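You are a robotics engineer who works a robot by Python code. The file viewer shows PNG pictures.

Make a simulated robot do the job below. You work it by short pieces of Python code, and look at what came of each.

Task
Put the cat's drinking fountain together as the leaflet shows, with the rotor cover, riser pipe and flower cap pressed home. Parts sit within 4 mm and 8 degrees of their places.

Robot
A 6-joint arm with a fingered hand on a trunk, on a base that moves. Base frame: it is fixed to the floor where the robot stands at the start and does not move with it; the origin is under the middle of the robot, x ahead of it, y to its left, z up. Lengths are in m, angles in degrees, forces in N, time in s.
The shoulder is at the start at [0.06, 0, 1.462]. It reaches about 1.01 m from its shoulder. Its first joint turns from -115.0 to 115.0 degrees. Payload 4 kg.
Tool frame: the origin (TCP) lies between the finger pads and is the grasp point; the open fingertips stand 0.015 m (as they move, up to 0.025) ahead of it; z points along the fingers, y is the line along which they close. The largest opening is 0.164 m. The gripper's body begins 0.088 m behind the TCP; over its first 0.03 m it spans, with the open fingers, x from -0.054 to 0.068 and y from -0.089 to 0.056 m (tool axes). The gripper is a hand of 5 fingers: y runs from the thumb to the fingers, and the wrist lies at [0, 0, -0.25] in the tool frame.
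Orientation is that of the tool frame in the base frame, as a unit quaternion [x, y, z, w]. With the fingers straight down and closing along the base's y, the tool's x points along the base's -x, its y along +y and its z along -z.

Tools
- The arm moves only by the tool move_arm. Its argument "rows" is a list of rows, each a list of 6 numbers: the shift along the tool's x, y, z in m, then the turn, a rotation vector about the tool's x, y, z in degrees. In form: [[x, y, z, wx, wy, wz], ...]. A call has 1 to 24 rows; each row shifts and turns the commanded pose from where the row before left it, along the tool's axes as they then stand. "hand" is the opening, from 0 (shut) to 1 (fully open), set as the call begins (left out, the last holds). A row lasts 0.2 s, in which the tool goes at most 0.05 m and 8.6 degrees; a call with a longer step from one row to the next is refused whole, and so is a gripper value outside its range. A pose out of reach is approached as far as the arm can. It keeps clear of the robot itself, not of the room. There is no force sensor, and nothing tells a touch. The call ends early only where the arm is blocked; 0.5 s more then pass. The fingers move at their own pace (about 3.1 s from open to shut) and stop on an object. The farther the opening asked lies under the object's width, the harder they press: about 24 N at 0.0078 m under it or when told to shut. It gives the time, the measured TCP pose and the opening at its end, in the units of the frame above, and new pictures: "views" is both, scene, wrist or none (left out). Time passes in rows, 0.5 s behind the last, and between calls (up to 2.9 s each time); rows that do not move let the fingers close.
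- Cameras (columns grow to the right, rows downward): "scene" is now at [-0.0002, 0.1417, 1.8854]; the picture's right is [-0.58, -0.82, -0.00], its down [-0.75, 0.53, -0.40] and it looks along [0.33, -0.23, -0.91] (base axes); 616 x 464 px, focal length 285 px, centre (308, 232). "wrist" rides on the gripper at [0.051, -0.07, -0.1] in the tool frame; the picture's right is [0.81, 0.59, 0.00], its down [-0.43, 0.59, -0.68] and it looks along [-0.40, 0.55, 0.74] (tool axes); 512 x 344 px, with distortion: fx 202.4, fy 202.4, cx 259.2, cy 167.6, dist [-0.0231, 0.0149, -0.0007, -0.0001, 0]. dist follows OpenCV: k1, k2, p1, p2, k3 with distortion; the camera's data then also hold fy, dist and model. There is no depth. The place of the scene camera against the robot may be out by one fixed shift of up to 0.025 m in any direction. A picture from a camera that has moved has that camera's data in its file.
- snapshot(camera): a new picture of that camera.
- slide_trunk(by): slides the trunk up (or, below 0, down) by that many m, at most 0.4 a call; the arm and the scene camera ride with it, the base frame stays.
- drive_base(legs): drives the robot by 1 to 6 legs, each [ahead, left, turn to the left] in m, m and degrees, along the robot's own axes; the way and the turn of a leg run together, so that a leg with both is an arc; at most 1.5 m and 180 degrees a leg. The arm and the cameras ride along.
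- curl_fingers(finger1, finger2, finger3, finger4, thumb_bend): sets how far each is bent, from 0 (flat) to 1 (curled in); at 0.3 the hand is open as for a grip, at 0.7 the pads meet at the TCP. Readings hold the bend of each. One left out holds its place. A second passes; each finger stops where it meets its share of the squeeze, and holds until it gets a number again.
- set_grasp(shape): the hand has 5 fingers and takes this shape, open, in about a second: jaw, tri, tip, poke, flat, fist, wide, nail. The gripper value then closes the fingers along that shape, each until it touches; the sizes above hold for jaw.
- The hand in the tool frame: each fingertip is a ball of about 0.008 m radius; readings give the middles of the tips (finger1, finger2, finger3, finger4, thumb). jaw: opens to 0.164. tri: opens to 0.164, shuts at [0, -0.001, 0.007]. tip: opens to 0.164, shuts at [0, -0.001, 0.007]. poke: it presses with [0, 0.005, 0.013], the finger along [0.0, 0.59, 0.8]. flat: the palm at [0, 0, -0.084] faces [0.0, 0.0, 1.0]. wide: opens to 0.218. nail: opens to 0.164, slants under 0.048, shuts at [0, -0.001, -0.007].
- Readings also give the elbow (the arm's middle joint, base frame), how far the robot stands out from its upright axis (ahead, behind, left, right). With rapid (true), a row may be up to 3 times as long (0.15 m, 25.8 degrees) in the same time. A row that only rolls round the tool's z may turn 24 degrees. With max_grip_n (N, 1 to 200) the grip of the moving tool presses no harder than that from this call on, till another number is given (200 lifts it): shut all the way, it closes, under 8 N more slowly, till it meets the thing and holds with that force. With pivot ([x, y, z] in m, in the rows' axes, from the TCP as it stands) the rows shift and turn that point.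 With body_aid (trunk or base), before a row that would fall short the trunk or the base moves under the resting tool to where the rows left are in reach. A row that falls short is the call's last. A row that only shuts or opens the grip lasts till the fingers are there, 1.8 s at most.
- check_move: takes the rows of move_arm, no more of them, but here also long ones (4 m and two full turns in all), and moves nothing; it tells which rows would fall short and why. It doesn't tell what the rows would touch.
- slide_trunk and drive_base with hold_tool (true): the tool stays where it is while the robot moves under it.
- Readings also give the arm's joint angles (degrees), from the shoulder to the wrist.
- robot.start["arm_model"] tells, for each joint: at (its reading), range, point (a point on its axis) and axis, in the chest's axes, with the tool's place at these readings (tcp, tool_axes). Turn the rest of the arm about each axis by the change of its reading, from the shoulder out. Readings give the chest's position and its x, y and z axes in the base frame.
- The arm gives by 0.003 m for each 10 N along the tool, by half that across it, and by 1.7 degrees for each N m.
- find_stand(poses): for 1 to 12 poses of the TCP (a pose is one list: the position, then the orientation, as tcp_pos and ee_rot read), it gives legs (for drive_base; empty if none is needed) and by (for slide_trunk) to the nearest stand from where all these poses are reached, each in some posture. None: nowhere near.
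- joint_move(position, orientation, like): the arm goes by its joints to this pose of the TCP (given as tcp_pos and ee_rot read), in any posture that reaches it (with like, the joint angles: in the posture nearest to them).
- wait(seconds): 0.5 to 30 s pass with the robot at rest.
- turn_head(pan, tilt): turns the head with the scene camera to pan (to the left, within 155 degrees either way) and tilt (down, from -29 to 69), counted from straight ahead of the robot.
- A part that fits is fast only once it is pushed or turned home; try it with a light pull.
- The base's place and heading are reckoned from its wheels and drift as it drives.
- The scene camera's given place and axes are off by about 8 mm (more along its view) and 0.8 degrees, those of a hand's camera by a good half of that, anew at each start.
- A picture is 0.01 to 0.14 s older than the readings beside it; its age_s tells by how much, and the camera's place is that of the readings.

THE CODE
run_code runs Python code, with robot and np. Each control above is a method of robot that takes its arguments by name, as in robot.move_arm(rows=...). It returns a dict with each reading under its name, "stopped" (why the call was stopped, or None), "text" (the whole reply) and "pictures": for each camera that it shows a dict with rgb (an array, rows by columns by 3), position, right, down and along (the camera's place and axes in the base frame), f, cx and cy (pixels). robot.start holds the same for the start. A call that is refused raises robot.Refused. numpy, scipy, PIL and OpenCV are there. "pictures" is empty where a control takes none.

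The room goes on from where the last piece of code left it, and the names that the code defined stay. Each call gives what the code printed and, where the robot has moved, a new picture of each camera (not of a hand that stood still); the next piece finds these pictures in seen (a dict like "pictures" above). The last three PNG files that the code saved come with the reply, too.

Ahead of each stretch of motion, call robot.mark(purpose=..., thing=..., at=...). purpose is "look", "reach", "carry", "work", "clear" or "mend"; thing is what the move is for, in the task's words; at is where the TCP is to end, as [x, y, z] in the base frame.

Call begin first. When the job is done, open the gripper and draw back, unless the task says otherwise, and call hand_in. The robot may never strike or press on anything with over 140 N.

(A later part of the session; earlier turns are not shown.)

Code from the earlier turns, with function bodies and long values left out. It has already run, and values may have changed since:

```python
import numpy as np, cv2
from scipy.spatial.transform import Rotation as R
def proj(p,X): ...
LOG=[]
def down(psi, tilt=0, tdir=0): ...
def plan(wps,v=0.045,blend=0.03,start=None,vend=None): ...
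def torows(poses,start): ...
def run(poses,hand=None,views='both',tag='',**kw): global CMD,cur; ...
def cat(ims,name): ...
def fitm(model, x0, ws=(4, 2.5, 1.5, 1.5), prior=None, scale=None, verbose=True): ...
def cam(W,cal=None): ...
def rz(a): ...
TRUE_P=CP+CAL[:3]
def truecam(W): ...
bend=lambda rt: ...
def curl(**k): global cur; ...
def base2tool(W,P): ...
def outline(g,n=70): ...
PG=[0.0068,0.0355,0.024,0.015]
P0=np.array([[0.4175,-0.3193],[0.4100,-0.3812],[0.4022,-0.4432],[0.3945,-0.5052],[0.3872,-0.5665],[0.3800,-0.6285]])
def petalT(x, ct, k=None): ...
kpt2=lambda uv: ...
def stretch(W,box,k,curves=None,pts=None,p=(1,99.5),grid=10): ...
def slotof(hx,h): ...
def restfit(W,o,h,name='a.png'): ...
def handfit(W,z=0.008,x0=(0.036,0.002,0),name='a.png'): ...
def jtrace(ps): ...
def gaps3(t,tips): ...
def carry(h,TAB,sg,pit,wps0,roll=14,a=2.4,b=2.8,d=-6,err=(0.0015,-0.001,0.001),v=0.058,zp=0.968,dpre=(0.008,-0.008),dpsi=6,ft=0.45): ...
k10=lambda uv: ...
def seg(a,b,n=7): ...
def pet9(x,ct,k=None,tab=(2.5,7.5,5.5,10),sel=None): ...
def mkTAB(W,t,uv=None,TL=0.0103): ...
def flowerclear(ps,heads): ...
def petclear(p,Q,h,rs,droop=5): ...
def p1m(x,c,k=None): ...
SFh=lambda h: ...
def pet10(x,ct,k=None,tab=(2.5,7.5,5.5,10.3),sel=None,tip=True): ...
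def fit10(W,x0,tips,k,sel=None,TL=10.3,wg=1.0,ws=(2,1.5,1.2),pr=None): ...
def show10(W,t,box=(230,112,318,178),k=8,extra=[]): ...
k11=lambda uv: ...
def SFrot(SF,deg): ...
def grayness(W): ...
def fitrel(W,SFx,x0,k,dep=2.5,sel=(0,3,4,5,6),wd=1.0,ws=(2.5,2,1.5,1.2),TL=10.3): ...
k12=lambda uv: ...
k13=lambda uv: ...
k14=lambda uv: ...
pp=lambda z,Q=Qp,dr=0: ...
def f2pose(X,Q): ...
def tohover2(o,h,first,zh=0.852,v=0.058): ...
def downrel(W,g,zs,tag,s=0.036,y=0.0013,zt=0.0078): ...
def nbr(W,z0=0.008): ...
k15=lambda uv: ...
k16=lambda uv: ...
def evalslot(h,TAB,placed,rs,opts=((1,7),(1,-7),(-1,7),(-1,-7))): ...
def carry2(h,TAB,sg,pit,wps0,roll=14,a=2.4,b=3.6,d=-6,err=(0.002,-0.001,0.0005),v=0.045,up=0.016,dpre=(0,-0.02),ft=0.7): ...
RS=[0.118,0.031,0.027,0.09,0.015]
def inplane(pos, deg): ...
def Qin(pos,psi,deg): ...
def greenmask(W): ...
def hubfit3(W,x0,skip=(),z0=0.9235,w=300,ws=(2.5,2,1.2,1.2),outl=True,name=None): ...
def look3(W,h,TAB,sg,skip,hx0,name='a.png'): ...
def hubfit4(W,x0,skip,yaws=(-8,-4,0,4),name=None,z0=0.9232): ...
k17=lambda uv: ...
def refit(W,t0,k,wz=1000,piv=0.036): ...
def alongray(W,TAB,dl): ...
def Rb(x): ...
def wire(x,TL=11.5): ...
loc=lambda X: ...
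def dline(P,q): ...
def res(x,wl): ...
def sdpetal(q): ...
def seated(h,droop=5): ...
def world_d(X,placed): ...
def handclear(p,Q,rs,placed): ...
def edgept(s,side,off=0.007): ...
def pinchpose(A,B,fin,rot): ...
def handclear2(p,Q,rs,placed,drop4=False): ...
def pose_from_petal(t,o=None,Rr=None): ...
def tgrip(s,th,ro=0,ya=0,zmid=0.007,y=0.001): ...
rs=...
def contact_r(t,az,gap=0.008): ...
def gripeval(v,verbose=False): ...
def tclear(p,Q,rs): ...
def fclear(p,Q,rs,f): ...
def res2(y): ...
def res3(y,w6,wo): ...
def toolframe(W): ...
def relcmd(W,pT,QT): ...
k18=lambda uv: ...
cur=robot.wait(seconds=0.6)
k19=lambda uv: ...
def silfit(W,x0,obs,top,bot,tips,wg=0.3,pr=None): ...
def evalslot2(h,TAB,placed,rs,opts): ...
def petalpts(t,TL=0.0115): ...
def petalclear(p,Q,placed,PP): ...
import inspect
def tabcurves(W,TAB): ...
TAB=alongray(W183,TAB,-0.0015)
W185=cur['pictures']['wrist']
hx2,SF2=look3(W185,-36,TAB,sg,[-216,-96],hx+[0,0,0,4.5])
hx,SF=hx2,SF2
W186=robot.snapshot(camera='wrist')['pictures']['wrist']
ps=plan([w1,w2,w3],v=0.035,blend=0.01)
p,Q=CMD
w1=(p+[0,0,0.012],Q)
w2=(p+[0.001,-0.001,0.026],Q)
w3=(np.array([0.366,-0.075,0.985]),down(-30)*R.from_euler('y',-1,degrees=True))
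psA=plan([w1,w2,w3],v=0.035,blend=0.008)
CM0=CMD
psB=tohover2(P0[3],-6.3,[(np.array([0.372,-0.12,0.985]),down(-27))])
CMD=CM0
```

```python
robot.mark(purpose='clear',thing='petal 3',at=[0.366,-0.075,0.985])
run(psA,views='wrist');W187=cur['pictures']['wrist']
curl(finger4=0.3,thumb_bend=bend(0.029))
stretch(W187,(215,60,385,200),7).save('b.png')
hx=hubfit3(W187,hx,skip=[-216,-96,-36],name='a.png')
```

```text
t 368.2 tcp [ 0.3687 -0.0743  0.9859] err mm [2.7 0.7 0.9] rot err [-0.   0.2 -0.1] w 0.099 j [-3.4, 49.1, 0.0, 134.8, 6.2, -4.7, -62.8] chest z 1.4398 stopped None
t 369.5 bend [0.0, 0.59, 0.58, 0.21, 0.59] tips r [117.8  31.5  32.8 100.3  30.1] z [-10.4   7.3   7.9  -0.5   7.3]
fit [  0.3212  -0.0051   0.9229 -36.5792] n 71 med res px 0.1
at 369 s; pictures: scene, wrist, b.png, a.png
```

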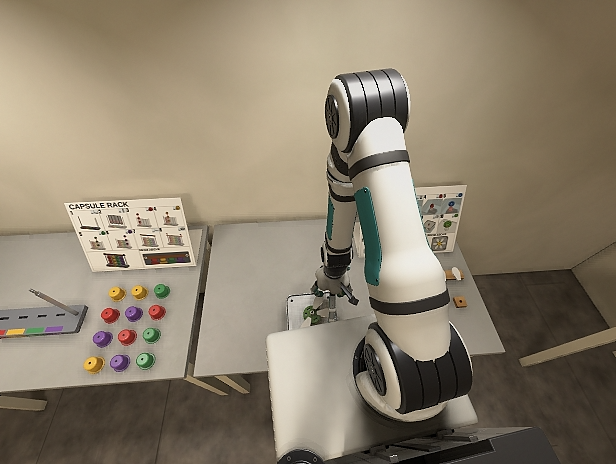

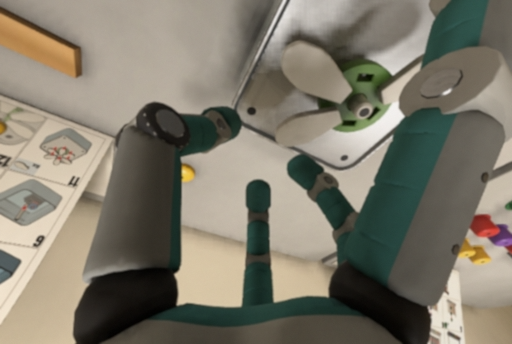

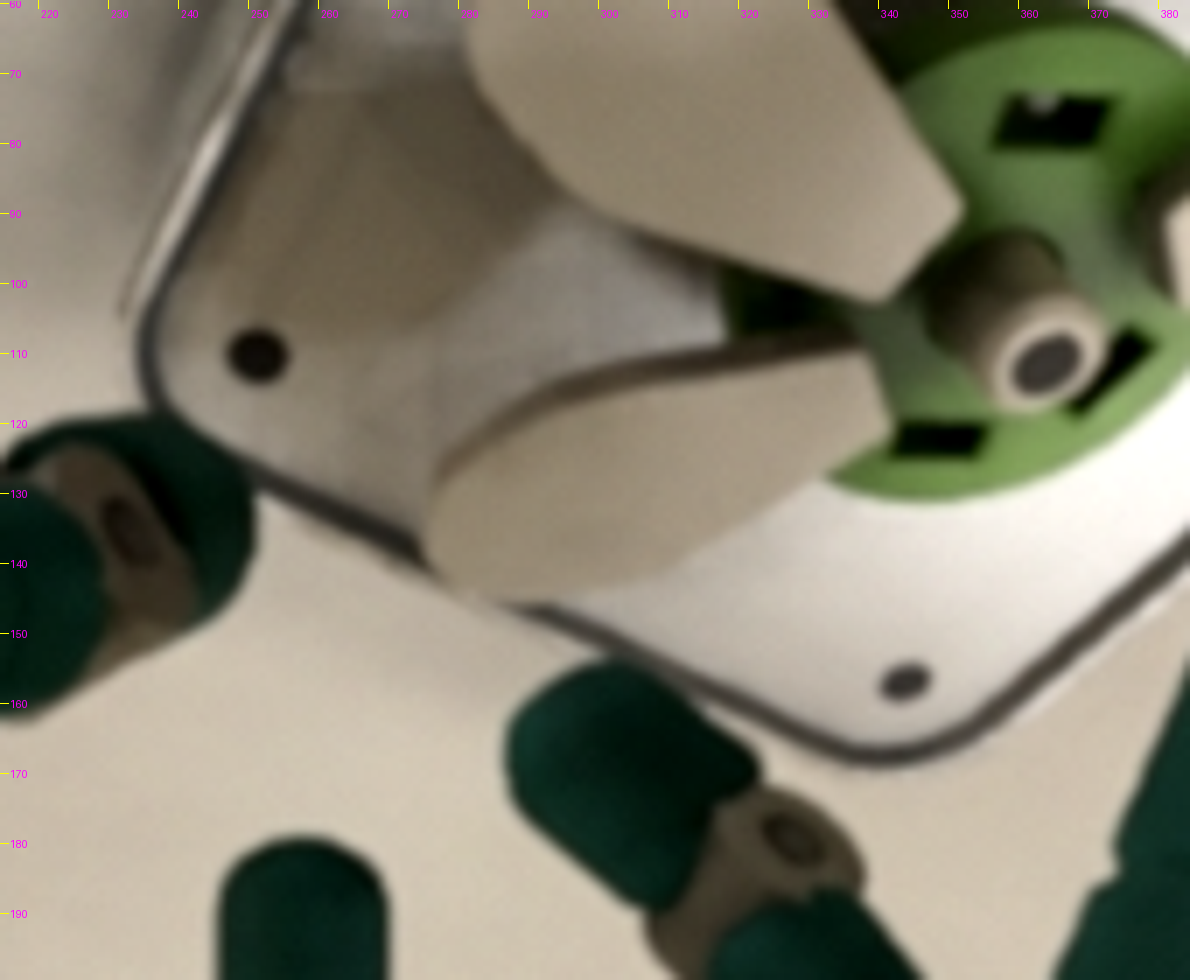

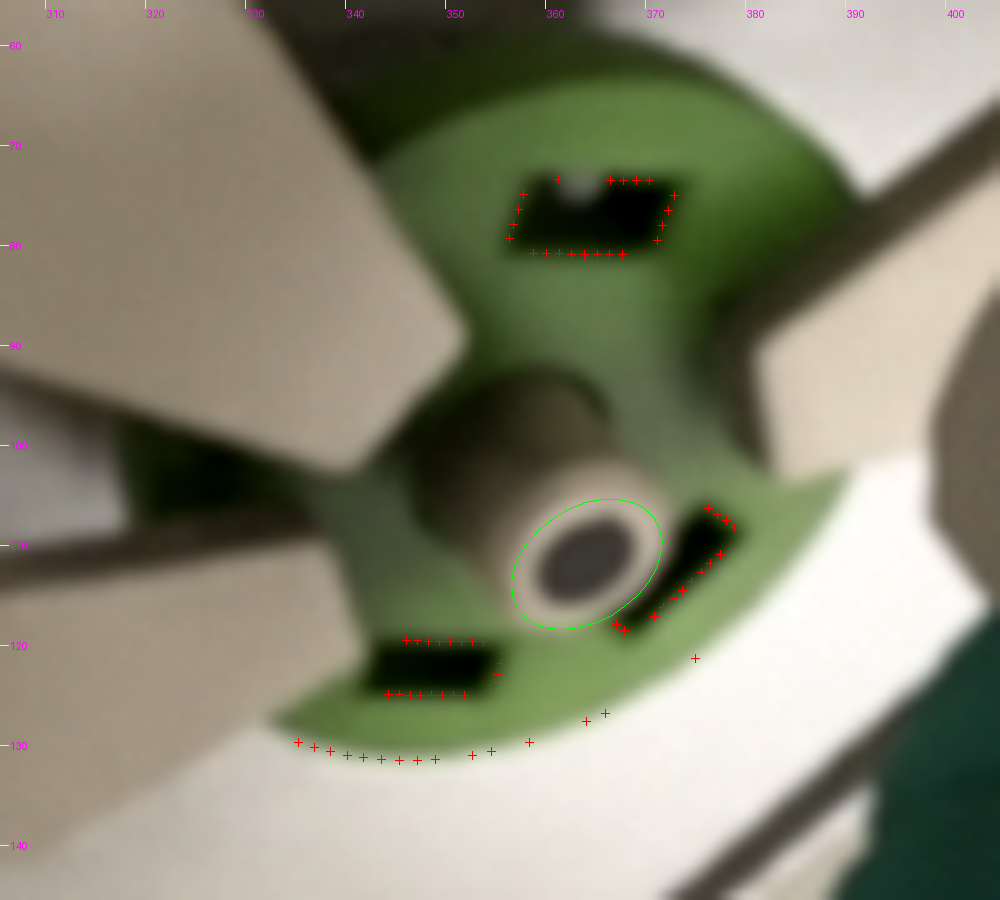

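```python
def seatfit(W,hx,h,keep=None,name=None,z0=0.9325,pit=5):
    c=cam(W);sp,hh=slotof(hx,h);o0=np.array(hx[:3])+rz(hh).apply([0.0147,0,0]);o0[2]=z0
    L=outline(PG)
    def m(x):
        Rr=rz(x[3])*R.from_euler('yx',[x[4],x[5]],degrees=True);w0=PG[0]*1000
        P=[x[:3]+Rr.apply(q) for q in L]+[x[:3]+Rr.apply(seg((0,-w0,0),(0,w0,0)))]
        return [(c,q,None,keep) for q in P]
    x=fitm(m,[*o0,hh,pit,0],ws=(3,2,1.2,1.2),scale=[1e-3]*3+[1]*3,prior=lambda x:np.array([x[5]*0.3,*(300*(rz(-hh).apply(x[:3]-o0))[:2])]),verbose=False)
    q=rz(-hh).apply(x[:3]-np.array(hx[:3]))*1000
    print('slot',round(hh,1),'root r,t,z above hub',np.round(q,1),'dyaw',round(x[3]-hh,1),'droop',round(x[4],1),'roll',round(x[5],1))
    return x,[proj(c,P) for _,P,_,_ in m(x)]
cv=[]
for h in (-36,-96):
    x,c_=seatfit(W187,hx,h);cv+=c_
stretch(W187,(255,25,405,165),7,curves=cv).save('a.png')
HX=np.array([0.3207,-0.005,0.9232,-36.6])
ps=tohover2(P0[3],-6.3,[(np.array([0.372,-0.12,0.985]),down(-27))])
robot.mark(purpose='reach',thing='petal 4',at=[float(v) for v in ps[-1][0]])
run(ps,views='wrist',rapid=True);W188=cur['pictures']['wrist']
print(np.array(cur['fingertips'])*1000)
g=restfit(W188,P0[3],-6.3,'b.png')
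```

```text
slot -36.6 root r,t,z above hub [15.7  1.8  6.8] dyaw -5.6 droop -3.5 roll -3.9
slot -96.6 root r,t,z above hub [14.5  0.   6.8] dyaw -0.4 droop 5.6 roll -1.5
t 372.7 tcp [ 0.4329 -0.5086  0.8514] err mm [ 4.3  1.1 -0.6] rot err [ 0.   0.2 -0. ] w 0.0978 j [48.2, 81.5, 0.0, 73.8, -0.3, 24.7, -131.9] chest z 1.4399 stopped None
[[112.1 -36.1 -10.4]
 [ 18.7  25.3   7.3]
 [-18.9  26.8   7.9]
 [-85.3 -27.8   7.2]
 [  0.4 -30.1   7.3]]
fit [ 0.3945 -0.5034 -6.8512] n 115 med res px 0.24
at 373 s; pictures: scene, wrist, a.png, b.png
```

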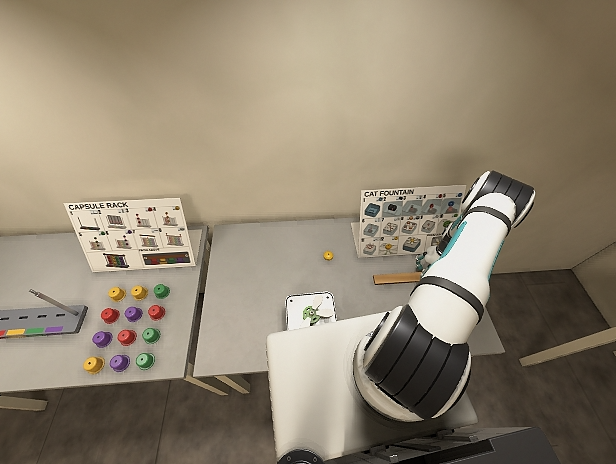

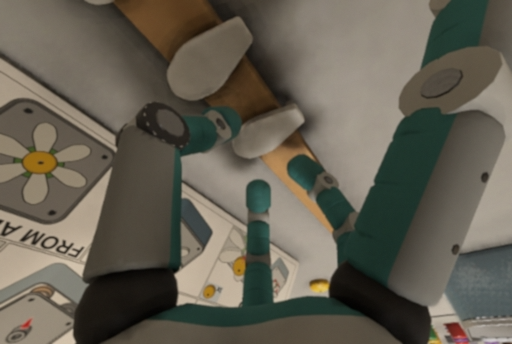

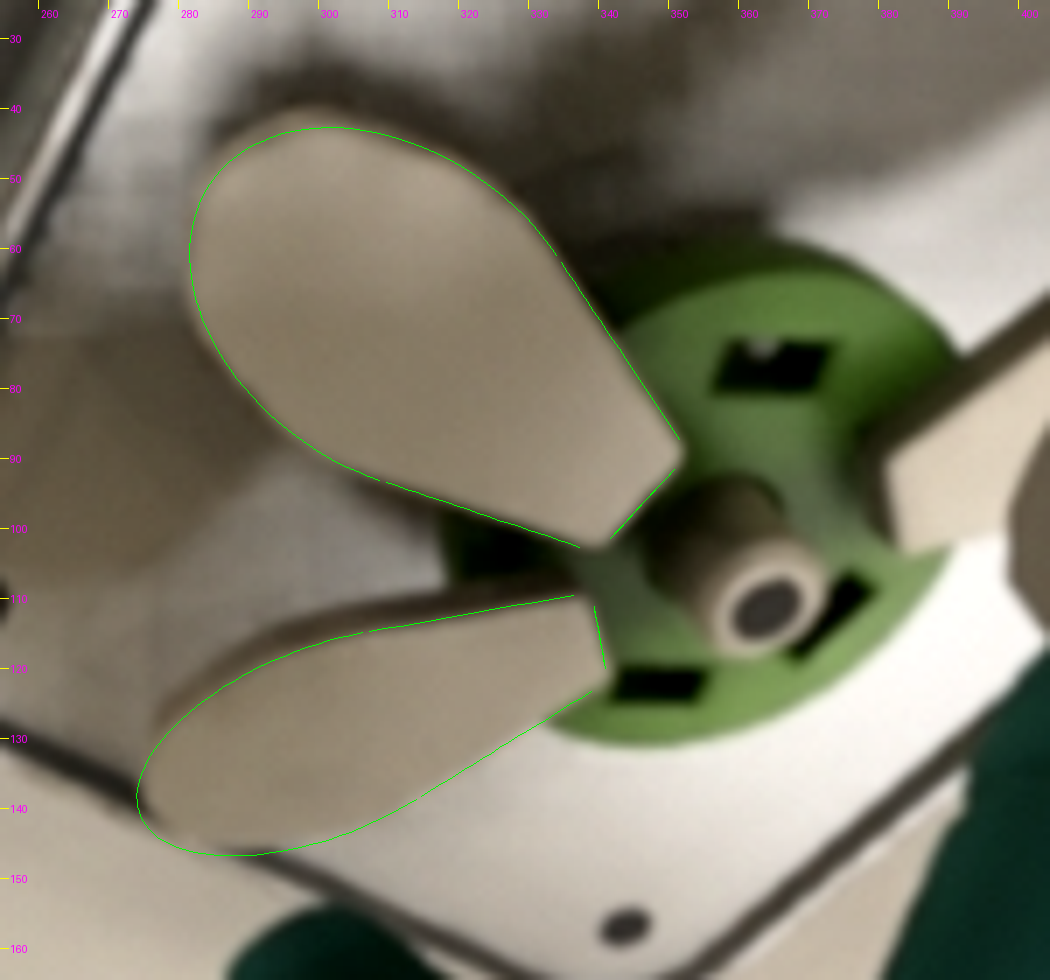

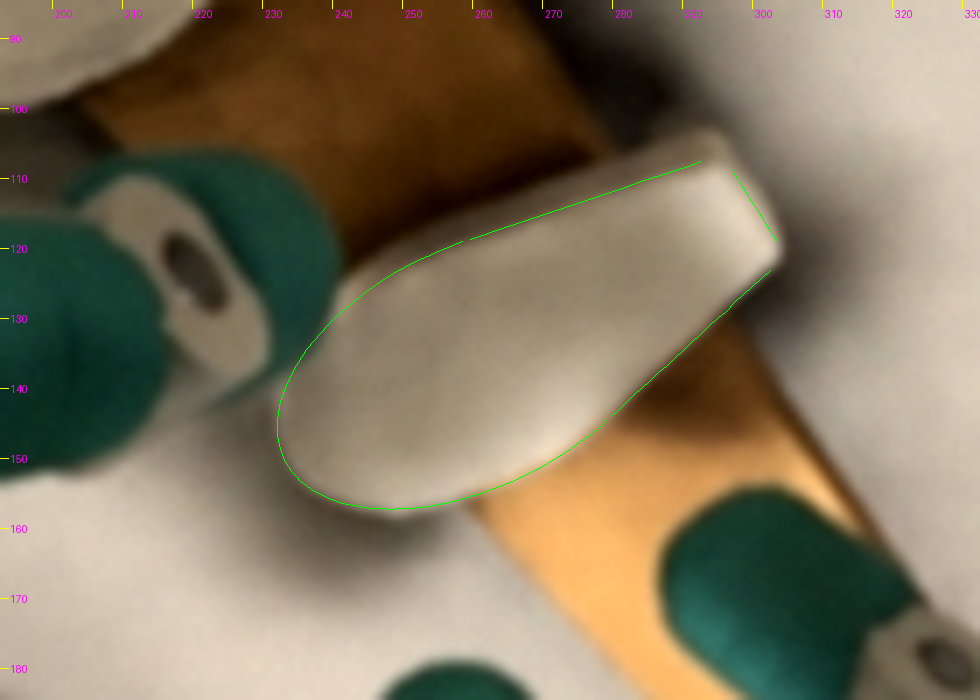

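```python
o=base2tool(W188,[g[0],g[1],0.823]);print(o*1e3)
n=nbr(W188,z0=o[2])
ct=truecam(W188)
xt=fitm(lambda x:petalT(x,ct,lambda uv:uv[:,0]>240),[o[0],o[1],o[2],0.5],ws=(3,1.5,1.2));print(xt*[1e3,1e3,1e3,1])
print([(t,np.round(c['tcp_pos'],4).tolist(),np.round(np.array(c['fingertips'])[[1,2,4]]*1e3).tolist()) for t,c in LOG if c['tcp_pos'][2]<0.8345 and c['tcp_pos'][1]<-0.3 and c['time']>230])
```

```text
[36.7743  0.78   28.0377]
neighbour in tool [ 37.55 -61.14  27.81  -0.09]
fit [0.0365 0.0009 0.0284 0.3538] n 88 med res px 0.17
[36.4901  0.9057 28.4453  0.3538]
[('petal1 down', [0.4546, -0.325, 0.8294], [[17.0, 24.0, 6.0], [-16.0, 24.0, 6.0], [-0.0, -30.0, 7.0]]), ('petal1 down2', [0.4544, -0.3264, 0.8301], [[18.0, 26.0, 7.0], [-18.0, 25.0, 6.0], [-0.0, -32.0, 8.0]]), ('petal2 down', [0.4468, -0.3873, 0.8301], [[20.0, 26.0, 8.0], [-18.0, 26.0, 6.0], [-0.0, -29.0, 7.0]]), ('petal2 close', [0.4469, -0.3859, 0.8313], [[17.0, 24.0, 8.0], [-14.0, 18.0, 8.0], [0.0, -25.0, 8.0]]), ('petal2 close2', [0.4461, -0.3865, 0.8327], [[17.0, 24.0, 8.0], [-16.0, 19.0, 9.0], [0.0, -25.0, 8.0]]), ('petal3 down', [0.4393, -0.4484, 0.8296], [[21.0, 30.0, 6.0], [-19.0, 26.0, 6.0], [0.0, -30.0, 6.0]]), ('petal3 trim', [0.4392, -0.4484, 0.8303], [[21.0, 30.0, 6.0], [-19.0, 26.0, 6.0], [0.0, -30.0, 6.0]])]
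at 373 s; pictures: none, as the robot has not moved
```

```python
p,Q=CMD;d=Q.apply([0.0366-0.035,0.0008-0.0022,0.0281-0.0066]);Q2=down(-6.8)
ps=[(p+d*[f1,f1,f2],Q2) for f1,f2 in((0.8,0.4),(1,0.78),(1,0.95),(1,1))]
robot.mark(purpose='reach',thing='petal 4',at=[float(v) for v in ps[-1][0]])
run(ps,views='wrist',tag='petal4 down',max_grip_n=12);W189=cur['pictures']['wrist']
print(np.array(cur['fingertips'])[[1,2,4]]*1000)
n=nbr(W189,0.007)
t=handfit(W189,n[2],x0=(0.035,0.002,0));print(t*[1e3,1e3,1e3,1,1,1])
```

```text
t 374.0 tcp [ 0.4302 -0.5108  0.8311] err mm [3.3 0.1 0.6] rot err [0.  0.2 0.1] w 0.0978 j [48.5, 84.9, 0.0, 70.4, -0.3, 24.8, -131.6] chest z 1.4399 stopped None
[[ 18.7  25.3   7.3]
 [-18.9  26.8   7.9]
 [  0.4 -30.1   7.3]]
neighbour in tool [ 35.94 -59.9    7.42  -0.69]
fit [ 0.0356  0.0021 -0.1255] n 69 med res px 0.24
[35.5991  2.0979  7.4196 -0.1255  0.      0.    ]
at 374 s; pictures: scene, wrist, a.png
```

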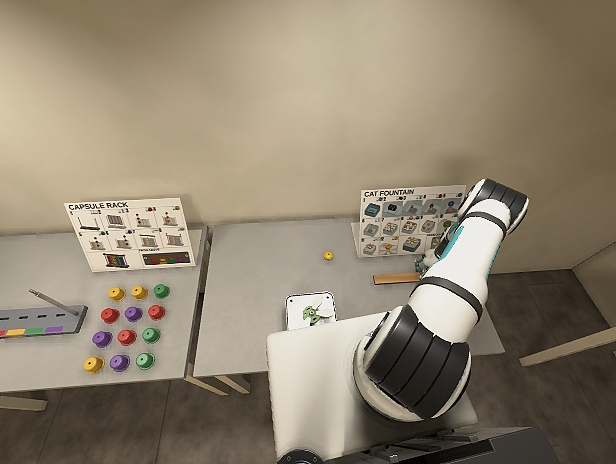

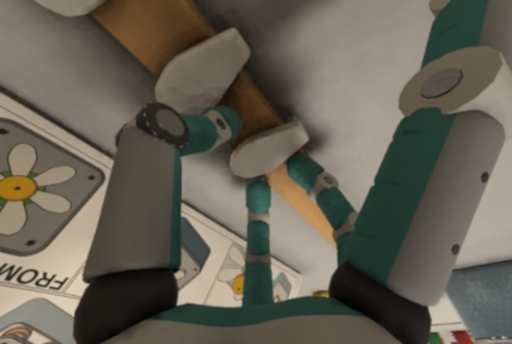

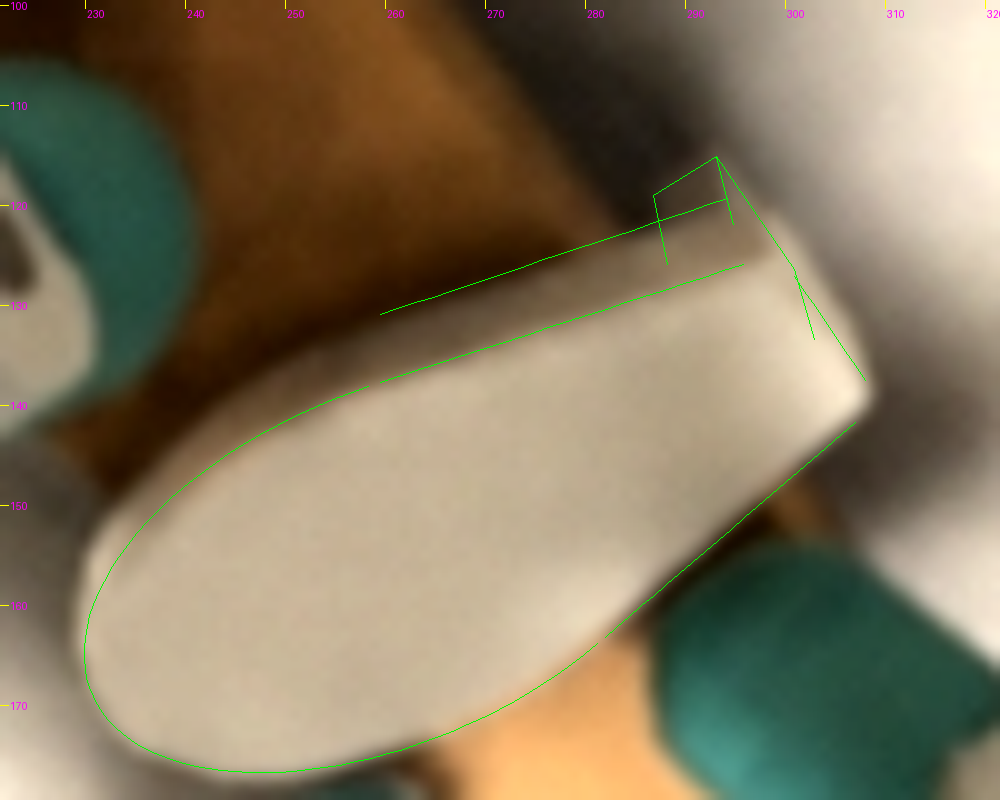

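```python
robot.mark(purpose='reach',thing='petal 4',at=[float(v) for v in CMD[0]])
curl(finger2=bend(0.018),finger3=bend(0.020),thumb_bend=bend(0.015))
W190=robot.snapshot(camera='wrist')['pictures']['wrist']
print(np.array(cur['fingertips'])[[1,2,4]]*1000,cur['tcp_pos'])
n=nbr(W190,0.007)
t=handfit(W190,n[2],x0=(0.035,0.002,0));print(t*[1e3,1e3,1e3,1,1,1],gaps3(t,cur['fingertips']))
```

```text
t 375.2 bend [0.0, 0.61, 0.6, 0.3, 0.67] tips r [117.8  23.7  25.7  89.7  18.5] z [-10.4   8.8   8.3   7.2   8. ]
[[ 12.4  20.2   8.8]
 [-15.   20.9   8.3]
 [  0.1 -18.5   8. ]] [0.4318, -0.5113, 0.8322]
neighbour in tool [ 36.34 -59.11   9.09  -0.62]
fit [ 0.0337  0.0012 -1.2936] n 59 med res px 0.37
[33.6982  1.2204  9.0861 -1.2936  0.      0.    ] (array([5.6767, 5.8615, 5.6428]), array([0.2861, 0.7861, 1.0861]))
at 375 s; pictures: scene, wrist, a.png
```

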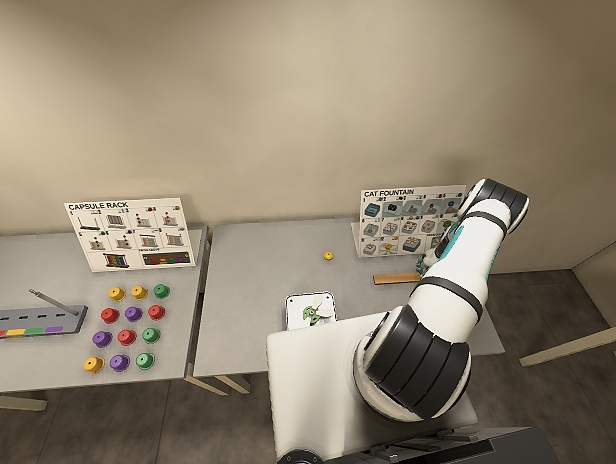

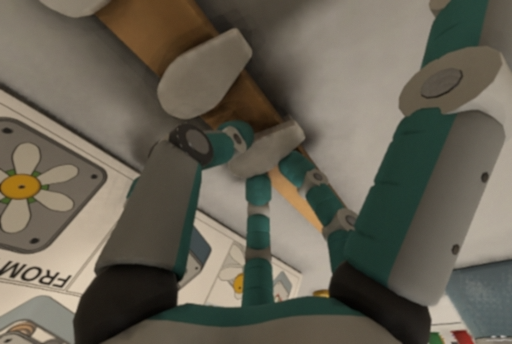

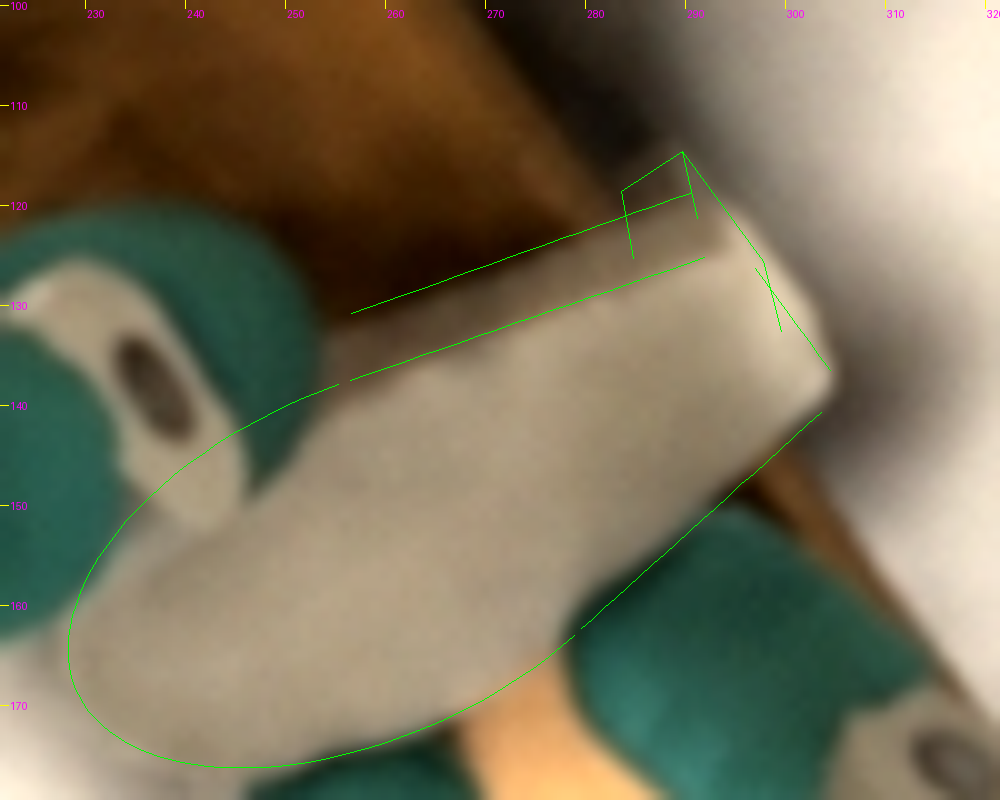

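```python
p,Q=CMD
robot.mark(purpose='reach',thing='petal 4',at=[float(v) for v in p-[0,0,0.0035]])
run([(p-[0,0,0.002],Q),(p-[0,0,0.0035],Q)],views='wrist',tag='petal4 settle');W191=cur['pictures']['wrist']
print(np.array(cur['fingertips'])[[1,2,4]]*1000,cur['tcp_pos'])
n=nbr(W191,0.007)
t=handfit(W191,n[2],x0=(0.034,0.001,-1));print(t*[1e3,1e3,1e3,1,1,1],gaps3(t,cur['fingertips']))
cat([stretch(W,(222,100,322,185),8,grid=5) for W in (W190,W191)],'b.png')
```

```text
t 376.1 tcp [ 0.4308 -0.512   0.8323] err mm [ 3.9 -1.1  5.3] rot err [ 0.4  0.2 -0.1] w 0.0994 j [48.6, 85.0, 0.0, 70.0, 0.3, 25.3, -132.2] chest z 1.4404 stopped None
[[ 12.7  20.1   8.2]
 [-14.6  20.9   8.1]
 [ -0.6 -19.2   8.2]] [0.4308, -0.512, 0.8323]
neighbour in tool [ 36.2  -59.78   8.23  -0.61]
fit [ 0.0316 -0.0001 -2.3373] n 58 med res px 0.22
[31.6396 -0.1438  8.2344 -2.3373  0.      0.    ] (array([7.1093, 5.7228, 5.5443]), array([0.0344, 0.1344, 0.0344]))
at 376 s; pictures: scene, wrist, a.png, b.png
```

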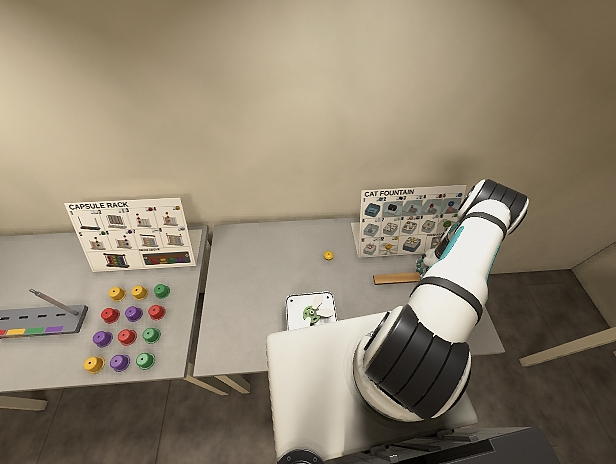

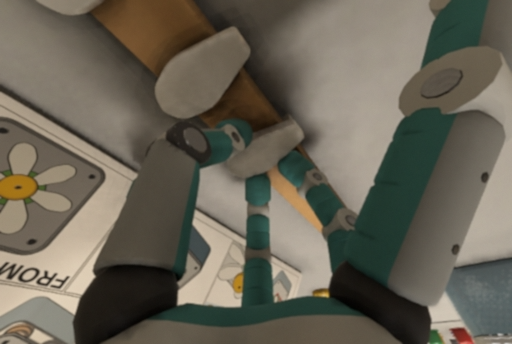

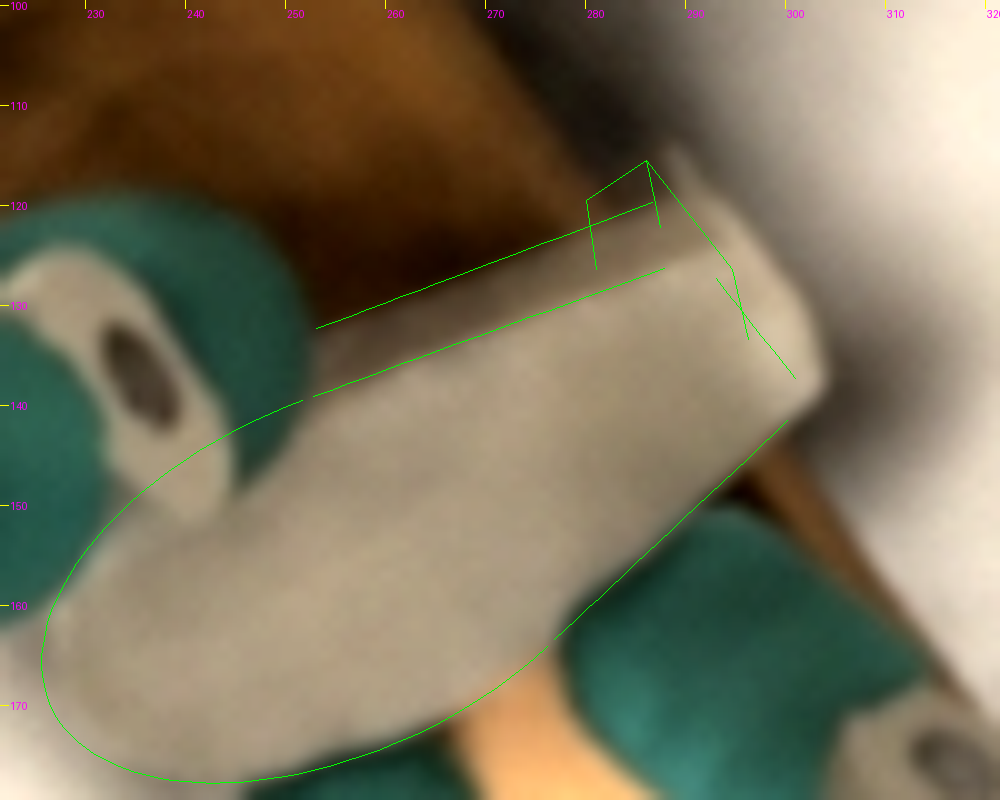

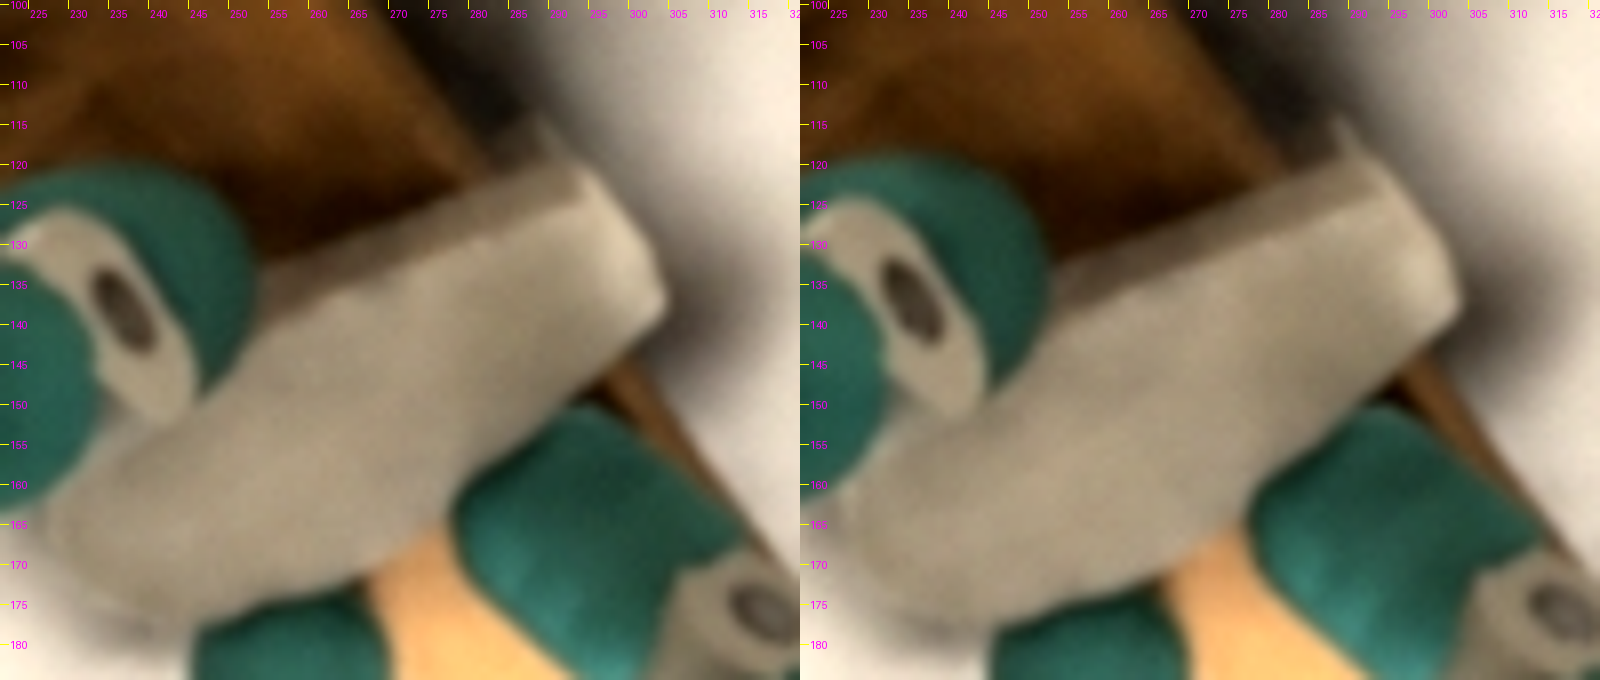

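```python
p,Q=CMD
ps=[(p+[0,0,0.005],Q),(p+[0,0,0.012],Q),(p+[-0.001,0.001,0.022],Q),(p+[-0.003,0.004,0.033],Q)]
robot.mark(purpose='carry',thing='petal 4',at=[float(v) for v in ps[-1][0]])
run(ps,views='wrist',tag='petal4 lift',max_grip_n=9);W192=cur['pictures']['wrist']
print(np.array(cur['fingertips'])[[1,2,4]]*1000,cur['tcp_pos'])
cat([stretch(W,(222,100,322,185),8,grid=5) for W in (W191,W192)],'b.png')
```

```text
t 377.6 tcp [ 0.4279 -0.5072  0.8607] err mm [ 4.  -0.3  0.7] rot err [-0.1  0.2  0.1] w 0.0995 j [48.4, 79.7, 0.0, 76.3, -0.3, 24.1, -131.5] chest z 1.4406 stopped None
[[ 13.8  21.1   9.2]
 [-15.3  23.1  10.1]
 [  0.1 -16.7   6.8]] [0.4279, -0.5072, 0.8607]
at 378 s; pictures: scene, wrist, b.png
```

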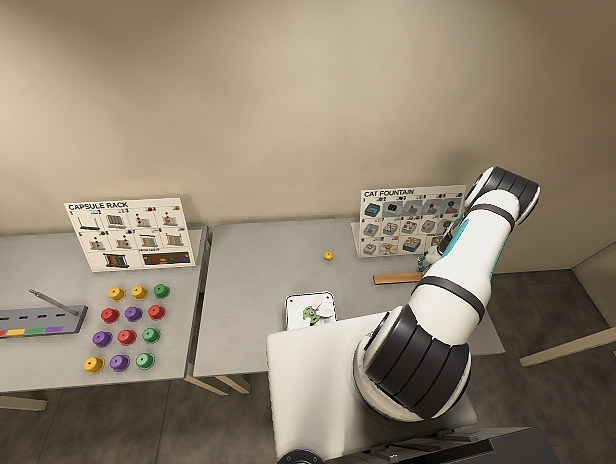

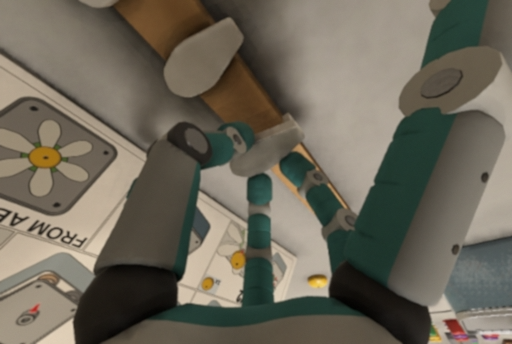

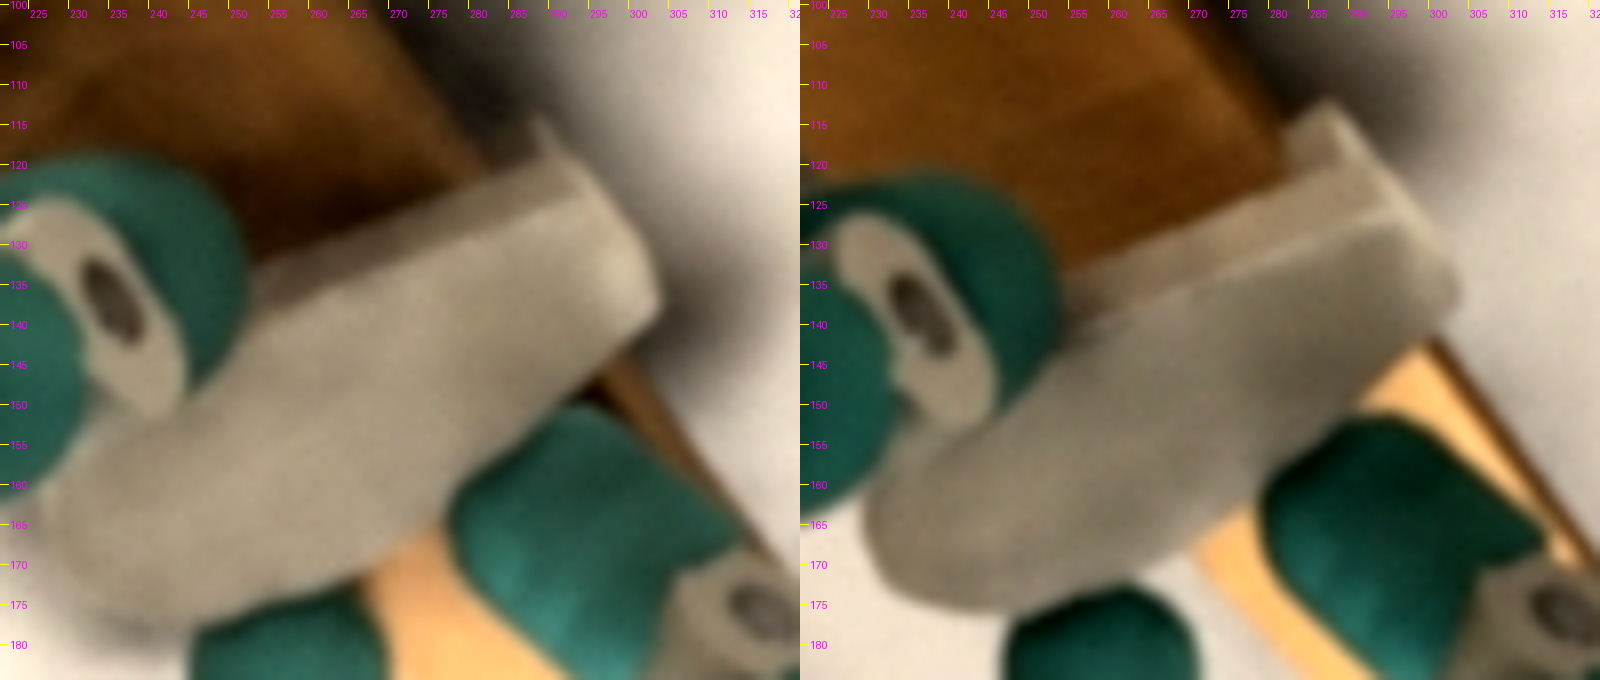

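```python
tips=cur['fingertips'];ct=truecam(W192)
obs=[((0,-6.8,0),(295.0,126.3)),((0,-6.8,-8),(292.8,118.5)),((0,6.8,0),(304.3,137.2)),((2.5,-5.5,-18.6),(288.0,111.6)),((7.5,-5.5,-18.6),(281.7,115.8))]
top=[(260,139.3),(270,135.3),(280,131.6),(229.3,163),(235,173.5),(245,176),(272,167),(296,144.3)]
bot=[(260,131.7),(270,127.4),(280,123.3)]
t0=np.array([0.034,0.001,0.0085,-1,0,8])
x=silfit(W192,t0,obs,top,bot,tips,wg=0.5)
x2=fitm(lambda x:pet10(x,ct,kpt2),x,ws=(1.5,1.2,1.2),scale=[1e-3]*3+[1]*3)
print(np.round(x2*[1e3,1e3,1e3,1,1,1],1),gaps3(x2,tips))
cat([stretch(W192,(222,100,322,185),8,grid=5,curves=[proj(ct,P) for _,P,_,_ in pet10(q,ct)]) for q in (x,x2)],'a.png')
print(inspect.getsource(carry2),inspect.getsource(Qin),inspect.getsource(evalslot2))
```

```text
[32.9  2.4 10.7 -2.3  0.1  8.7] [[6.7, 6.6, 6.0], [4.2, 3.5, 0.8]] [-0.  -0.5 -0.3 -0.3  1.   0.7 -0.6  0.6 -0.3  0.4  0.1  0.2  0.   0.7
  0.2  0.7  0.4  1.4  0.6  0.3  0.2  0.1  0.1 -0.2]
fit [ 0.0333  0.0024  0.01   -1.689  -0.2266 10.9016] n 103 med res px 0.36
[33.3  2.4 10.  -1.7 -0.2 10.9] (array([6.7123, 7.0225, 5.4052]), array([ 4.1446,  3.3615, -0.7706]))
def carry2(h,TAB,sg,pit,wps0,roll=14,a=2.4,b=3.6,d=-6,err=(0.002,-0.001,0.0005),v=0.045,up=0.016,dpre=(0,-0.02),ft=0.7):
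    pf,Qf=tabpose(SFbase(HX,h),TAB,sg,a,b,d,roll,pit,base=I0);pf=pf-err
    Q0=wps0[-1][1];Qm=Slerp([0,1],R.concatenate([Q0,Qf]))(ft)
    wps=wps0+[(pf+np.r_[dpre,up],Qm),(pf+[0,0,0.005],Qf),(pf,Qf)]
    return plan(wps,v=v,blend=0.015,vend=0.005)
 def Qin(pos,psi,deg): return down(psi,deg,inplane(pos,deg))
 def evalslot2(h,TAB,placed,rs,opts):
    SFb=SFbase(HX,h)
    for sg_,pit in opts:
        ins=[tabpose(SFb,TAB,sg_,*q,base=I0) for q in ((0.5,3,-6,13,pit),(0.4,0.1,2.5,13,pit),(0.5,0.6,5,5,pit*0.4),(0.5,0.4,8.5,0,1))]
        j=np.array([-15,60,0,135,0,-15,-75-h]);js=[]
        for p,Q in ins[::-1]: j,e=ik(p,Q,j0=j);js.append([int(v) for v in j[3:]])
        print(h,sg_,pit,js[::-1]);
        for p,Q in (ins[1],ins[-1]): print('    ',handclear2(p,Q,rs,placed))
at 378 s; pictures: a.png
```

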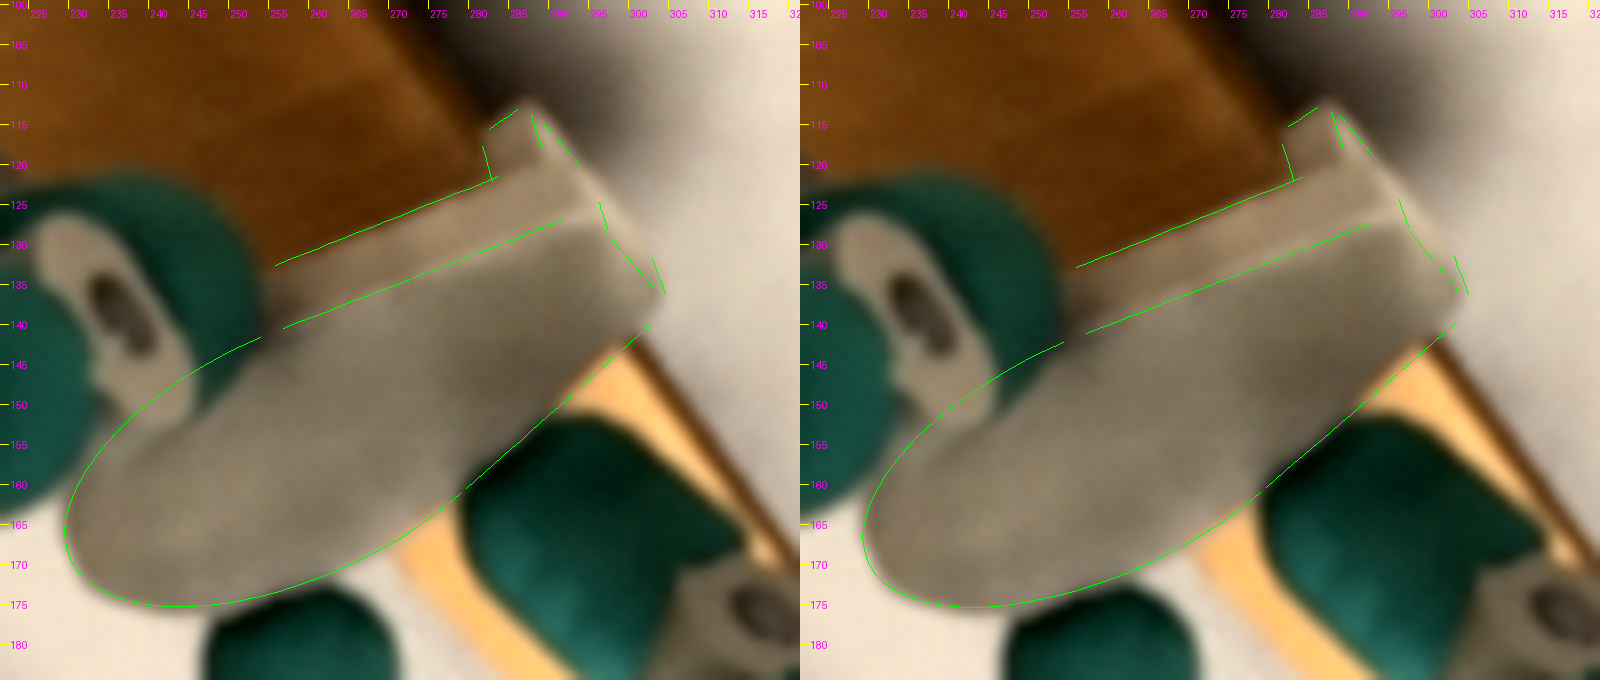

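```python
tH=(x+x2)/2;ray=tH[:3]-TRUE_P;ray/=np.linalg.norm(ray);tH[:3]-=0.001*ray;print(tH*[1e3,1e3,1e3,1,1,1])
TAB=mkTAB(W192,tH,(281.7,115.8),TL=0.0105)
I0=(np.zeros(3),R.identity())
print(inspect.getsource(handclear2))
rs=[0.118,0.025,0.028,0.09,0.0167]
evalslot2(23.4,TAB,[-36.6,143.4,-96.6],rs,[(-1,-7),(-1,5),(-1,0)])
```

```text
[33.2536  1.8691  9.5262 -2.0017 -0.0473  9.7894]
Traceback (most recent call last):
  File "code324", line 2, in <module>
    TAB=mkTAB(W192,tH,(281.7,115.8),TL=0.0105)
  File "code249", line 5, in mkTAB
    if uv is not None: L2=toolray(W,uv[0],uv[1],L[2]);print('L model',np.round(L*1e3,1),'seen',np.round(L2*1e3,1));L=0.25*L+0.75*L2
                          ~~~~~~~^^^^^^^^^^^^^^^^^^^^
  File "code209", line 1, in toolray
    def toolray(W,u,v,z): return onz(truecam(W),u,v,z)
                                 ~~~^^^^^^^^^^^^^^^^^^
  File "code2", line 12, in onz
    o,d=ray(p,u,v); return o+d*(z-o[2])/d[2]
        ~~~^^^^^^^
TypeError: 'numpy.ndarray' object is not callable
at 378 s; pictures: none, as the robot has not moved
```

```python
import linecache
src=''.join(linecache.getlines('code2'))
import re
exec(src[src.index('def ray('):src.index('def onz(')])
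TAB=mkTAB(W192,tH,(281.7,115.8),TL=0.0105)
I0=(np.zeros(3),R.identity())
rs=[0.118,0.025,0.028,0.09,0.0167]
evalslot2(23.4,TAB,[-36.6,143.4,-96.6],rs,[(-1,-7),(-1,5),(-1,0)])
```

```text
L model [25.4 -6.4 26.8] seen [25.8 -6.4 26.8]
23.4 -1 -7 [[134, 10, -16, -101], [133, 10, -16, -100], [129, -32, -9, -65], [125, -86, -9, -14]]
     {'pipe': (23.8, 2), 'hub': (14.3, 2), 'lid': (48.7, 2), -36.6: (17.9, 5), 143.4: (26.7, 2), -96.6: (28.6, 1)}
     {'pipe': (22.8, 2), 'hub': (10.4, 2), 'lid': (37.8, 5), -36.6: (7.0, 5), 143.4: (27.9, 2), -96.6: (22.7, 1)}
23.4 -1 5 [[125, -40, 5, -48], [124, -45, 4, -43], [126, -82, -4, -13], [125, -86, -9, -14]]
     {'pipe': (27.7, 2), 'hub': (14.2, 2), 'lid': (43.4, 3), -36.6: (16.7, 5), 143.4: (31.5, 2), -96.6: (39.0, 1)}
     {'pipe': (22.8, 2), 'hub': (10.4, 2), 'lid': (37.8, 5), -36.6: (7.0, 5), 143.4: (27.9, 2), -96.6: (22.7, 1)}
23.4 -1 0 [[129, 37, -5, -127], [128, 33, -5, -123], [127, -51, -6, -45], [125, -86, -9, -14]]
     {'pipe': (26.1, 2), 'hub': (14.2, 2), 'lid': (46.8, 3), -36.6: (17.2, 5), 143.4: (29.6, 2), -96.6: (34.4, 1)}
     {'pipe': (22.8, 2), 'hub': (10.4, 2), 'lid': (37.8, 5), -36.6: (7.0, 5), 143.4: (27.9, 2), -96.6: (22.7, 1)}
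at 378 s; pictures: none, as the robot has not moved
```

```python
p,Q=CMD
wps=[(np.array([0.405,-0.44,0.868]),down(-3)),(np.array([0.385,-0.30,0.872]),down(4)),(np.array([0.383,-0.205,0.895]),down(10))]
ps=plan(wps,v=0.045,blend=0.03,vend=0.02)
print(jtrace(ps))
robot.mark(purpose='carry',thing='petal 4',at=[0.365,0.014,0.945])
run(ps,views='wrist',tag='petal4 carry1');W193=cur['pictures']['wrist']
print(np.array(cur['fingertips'])[[1,2,4]]*1000)
cat([stretch(W,(222,100,322,185),8,grid=5,curves=[proj(ct,P) for _,P,_,_ in pet10(x2,ct)]) for W in (W192,W193)],'b.png')
```

```text
[[81, 0, 21, -132], [89, 0, 16, -133], [96, 0, 11, -132], [102, 0, 7, -131], [107, 1, 3, -130], [111, -7, 0, -120], [115, -1, -3, -123], [118, -1, -4, -121], [119, 0, -5, -119]]
t 380.5 tcp [ 0.3846 -0.2049  0.895 ] err mm [1.6 0.1 0. ] rot err [0.1 0.1 0.3] w 0.0995 j [19.4, 65.3, 0.0, 119.3, -2.2, -4.5, -117.5] chest z 1.4397 stopped None
[[ 13.8  21.1   9.2]
 [-15.3  23.1  10.1]
 [  0.1 -16.7   6.8]]
at 381 s; pictures: scene, wrist, b.png
```

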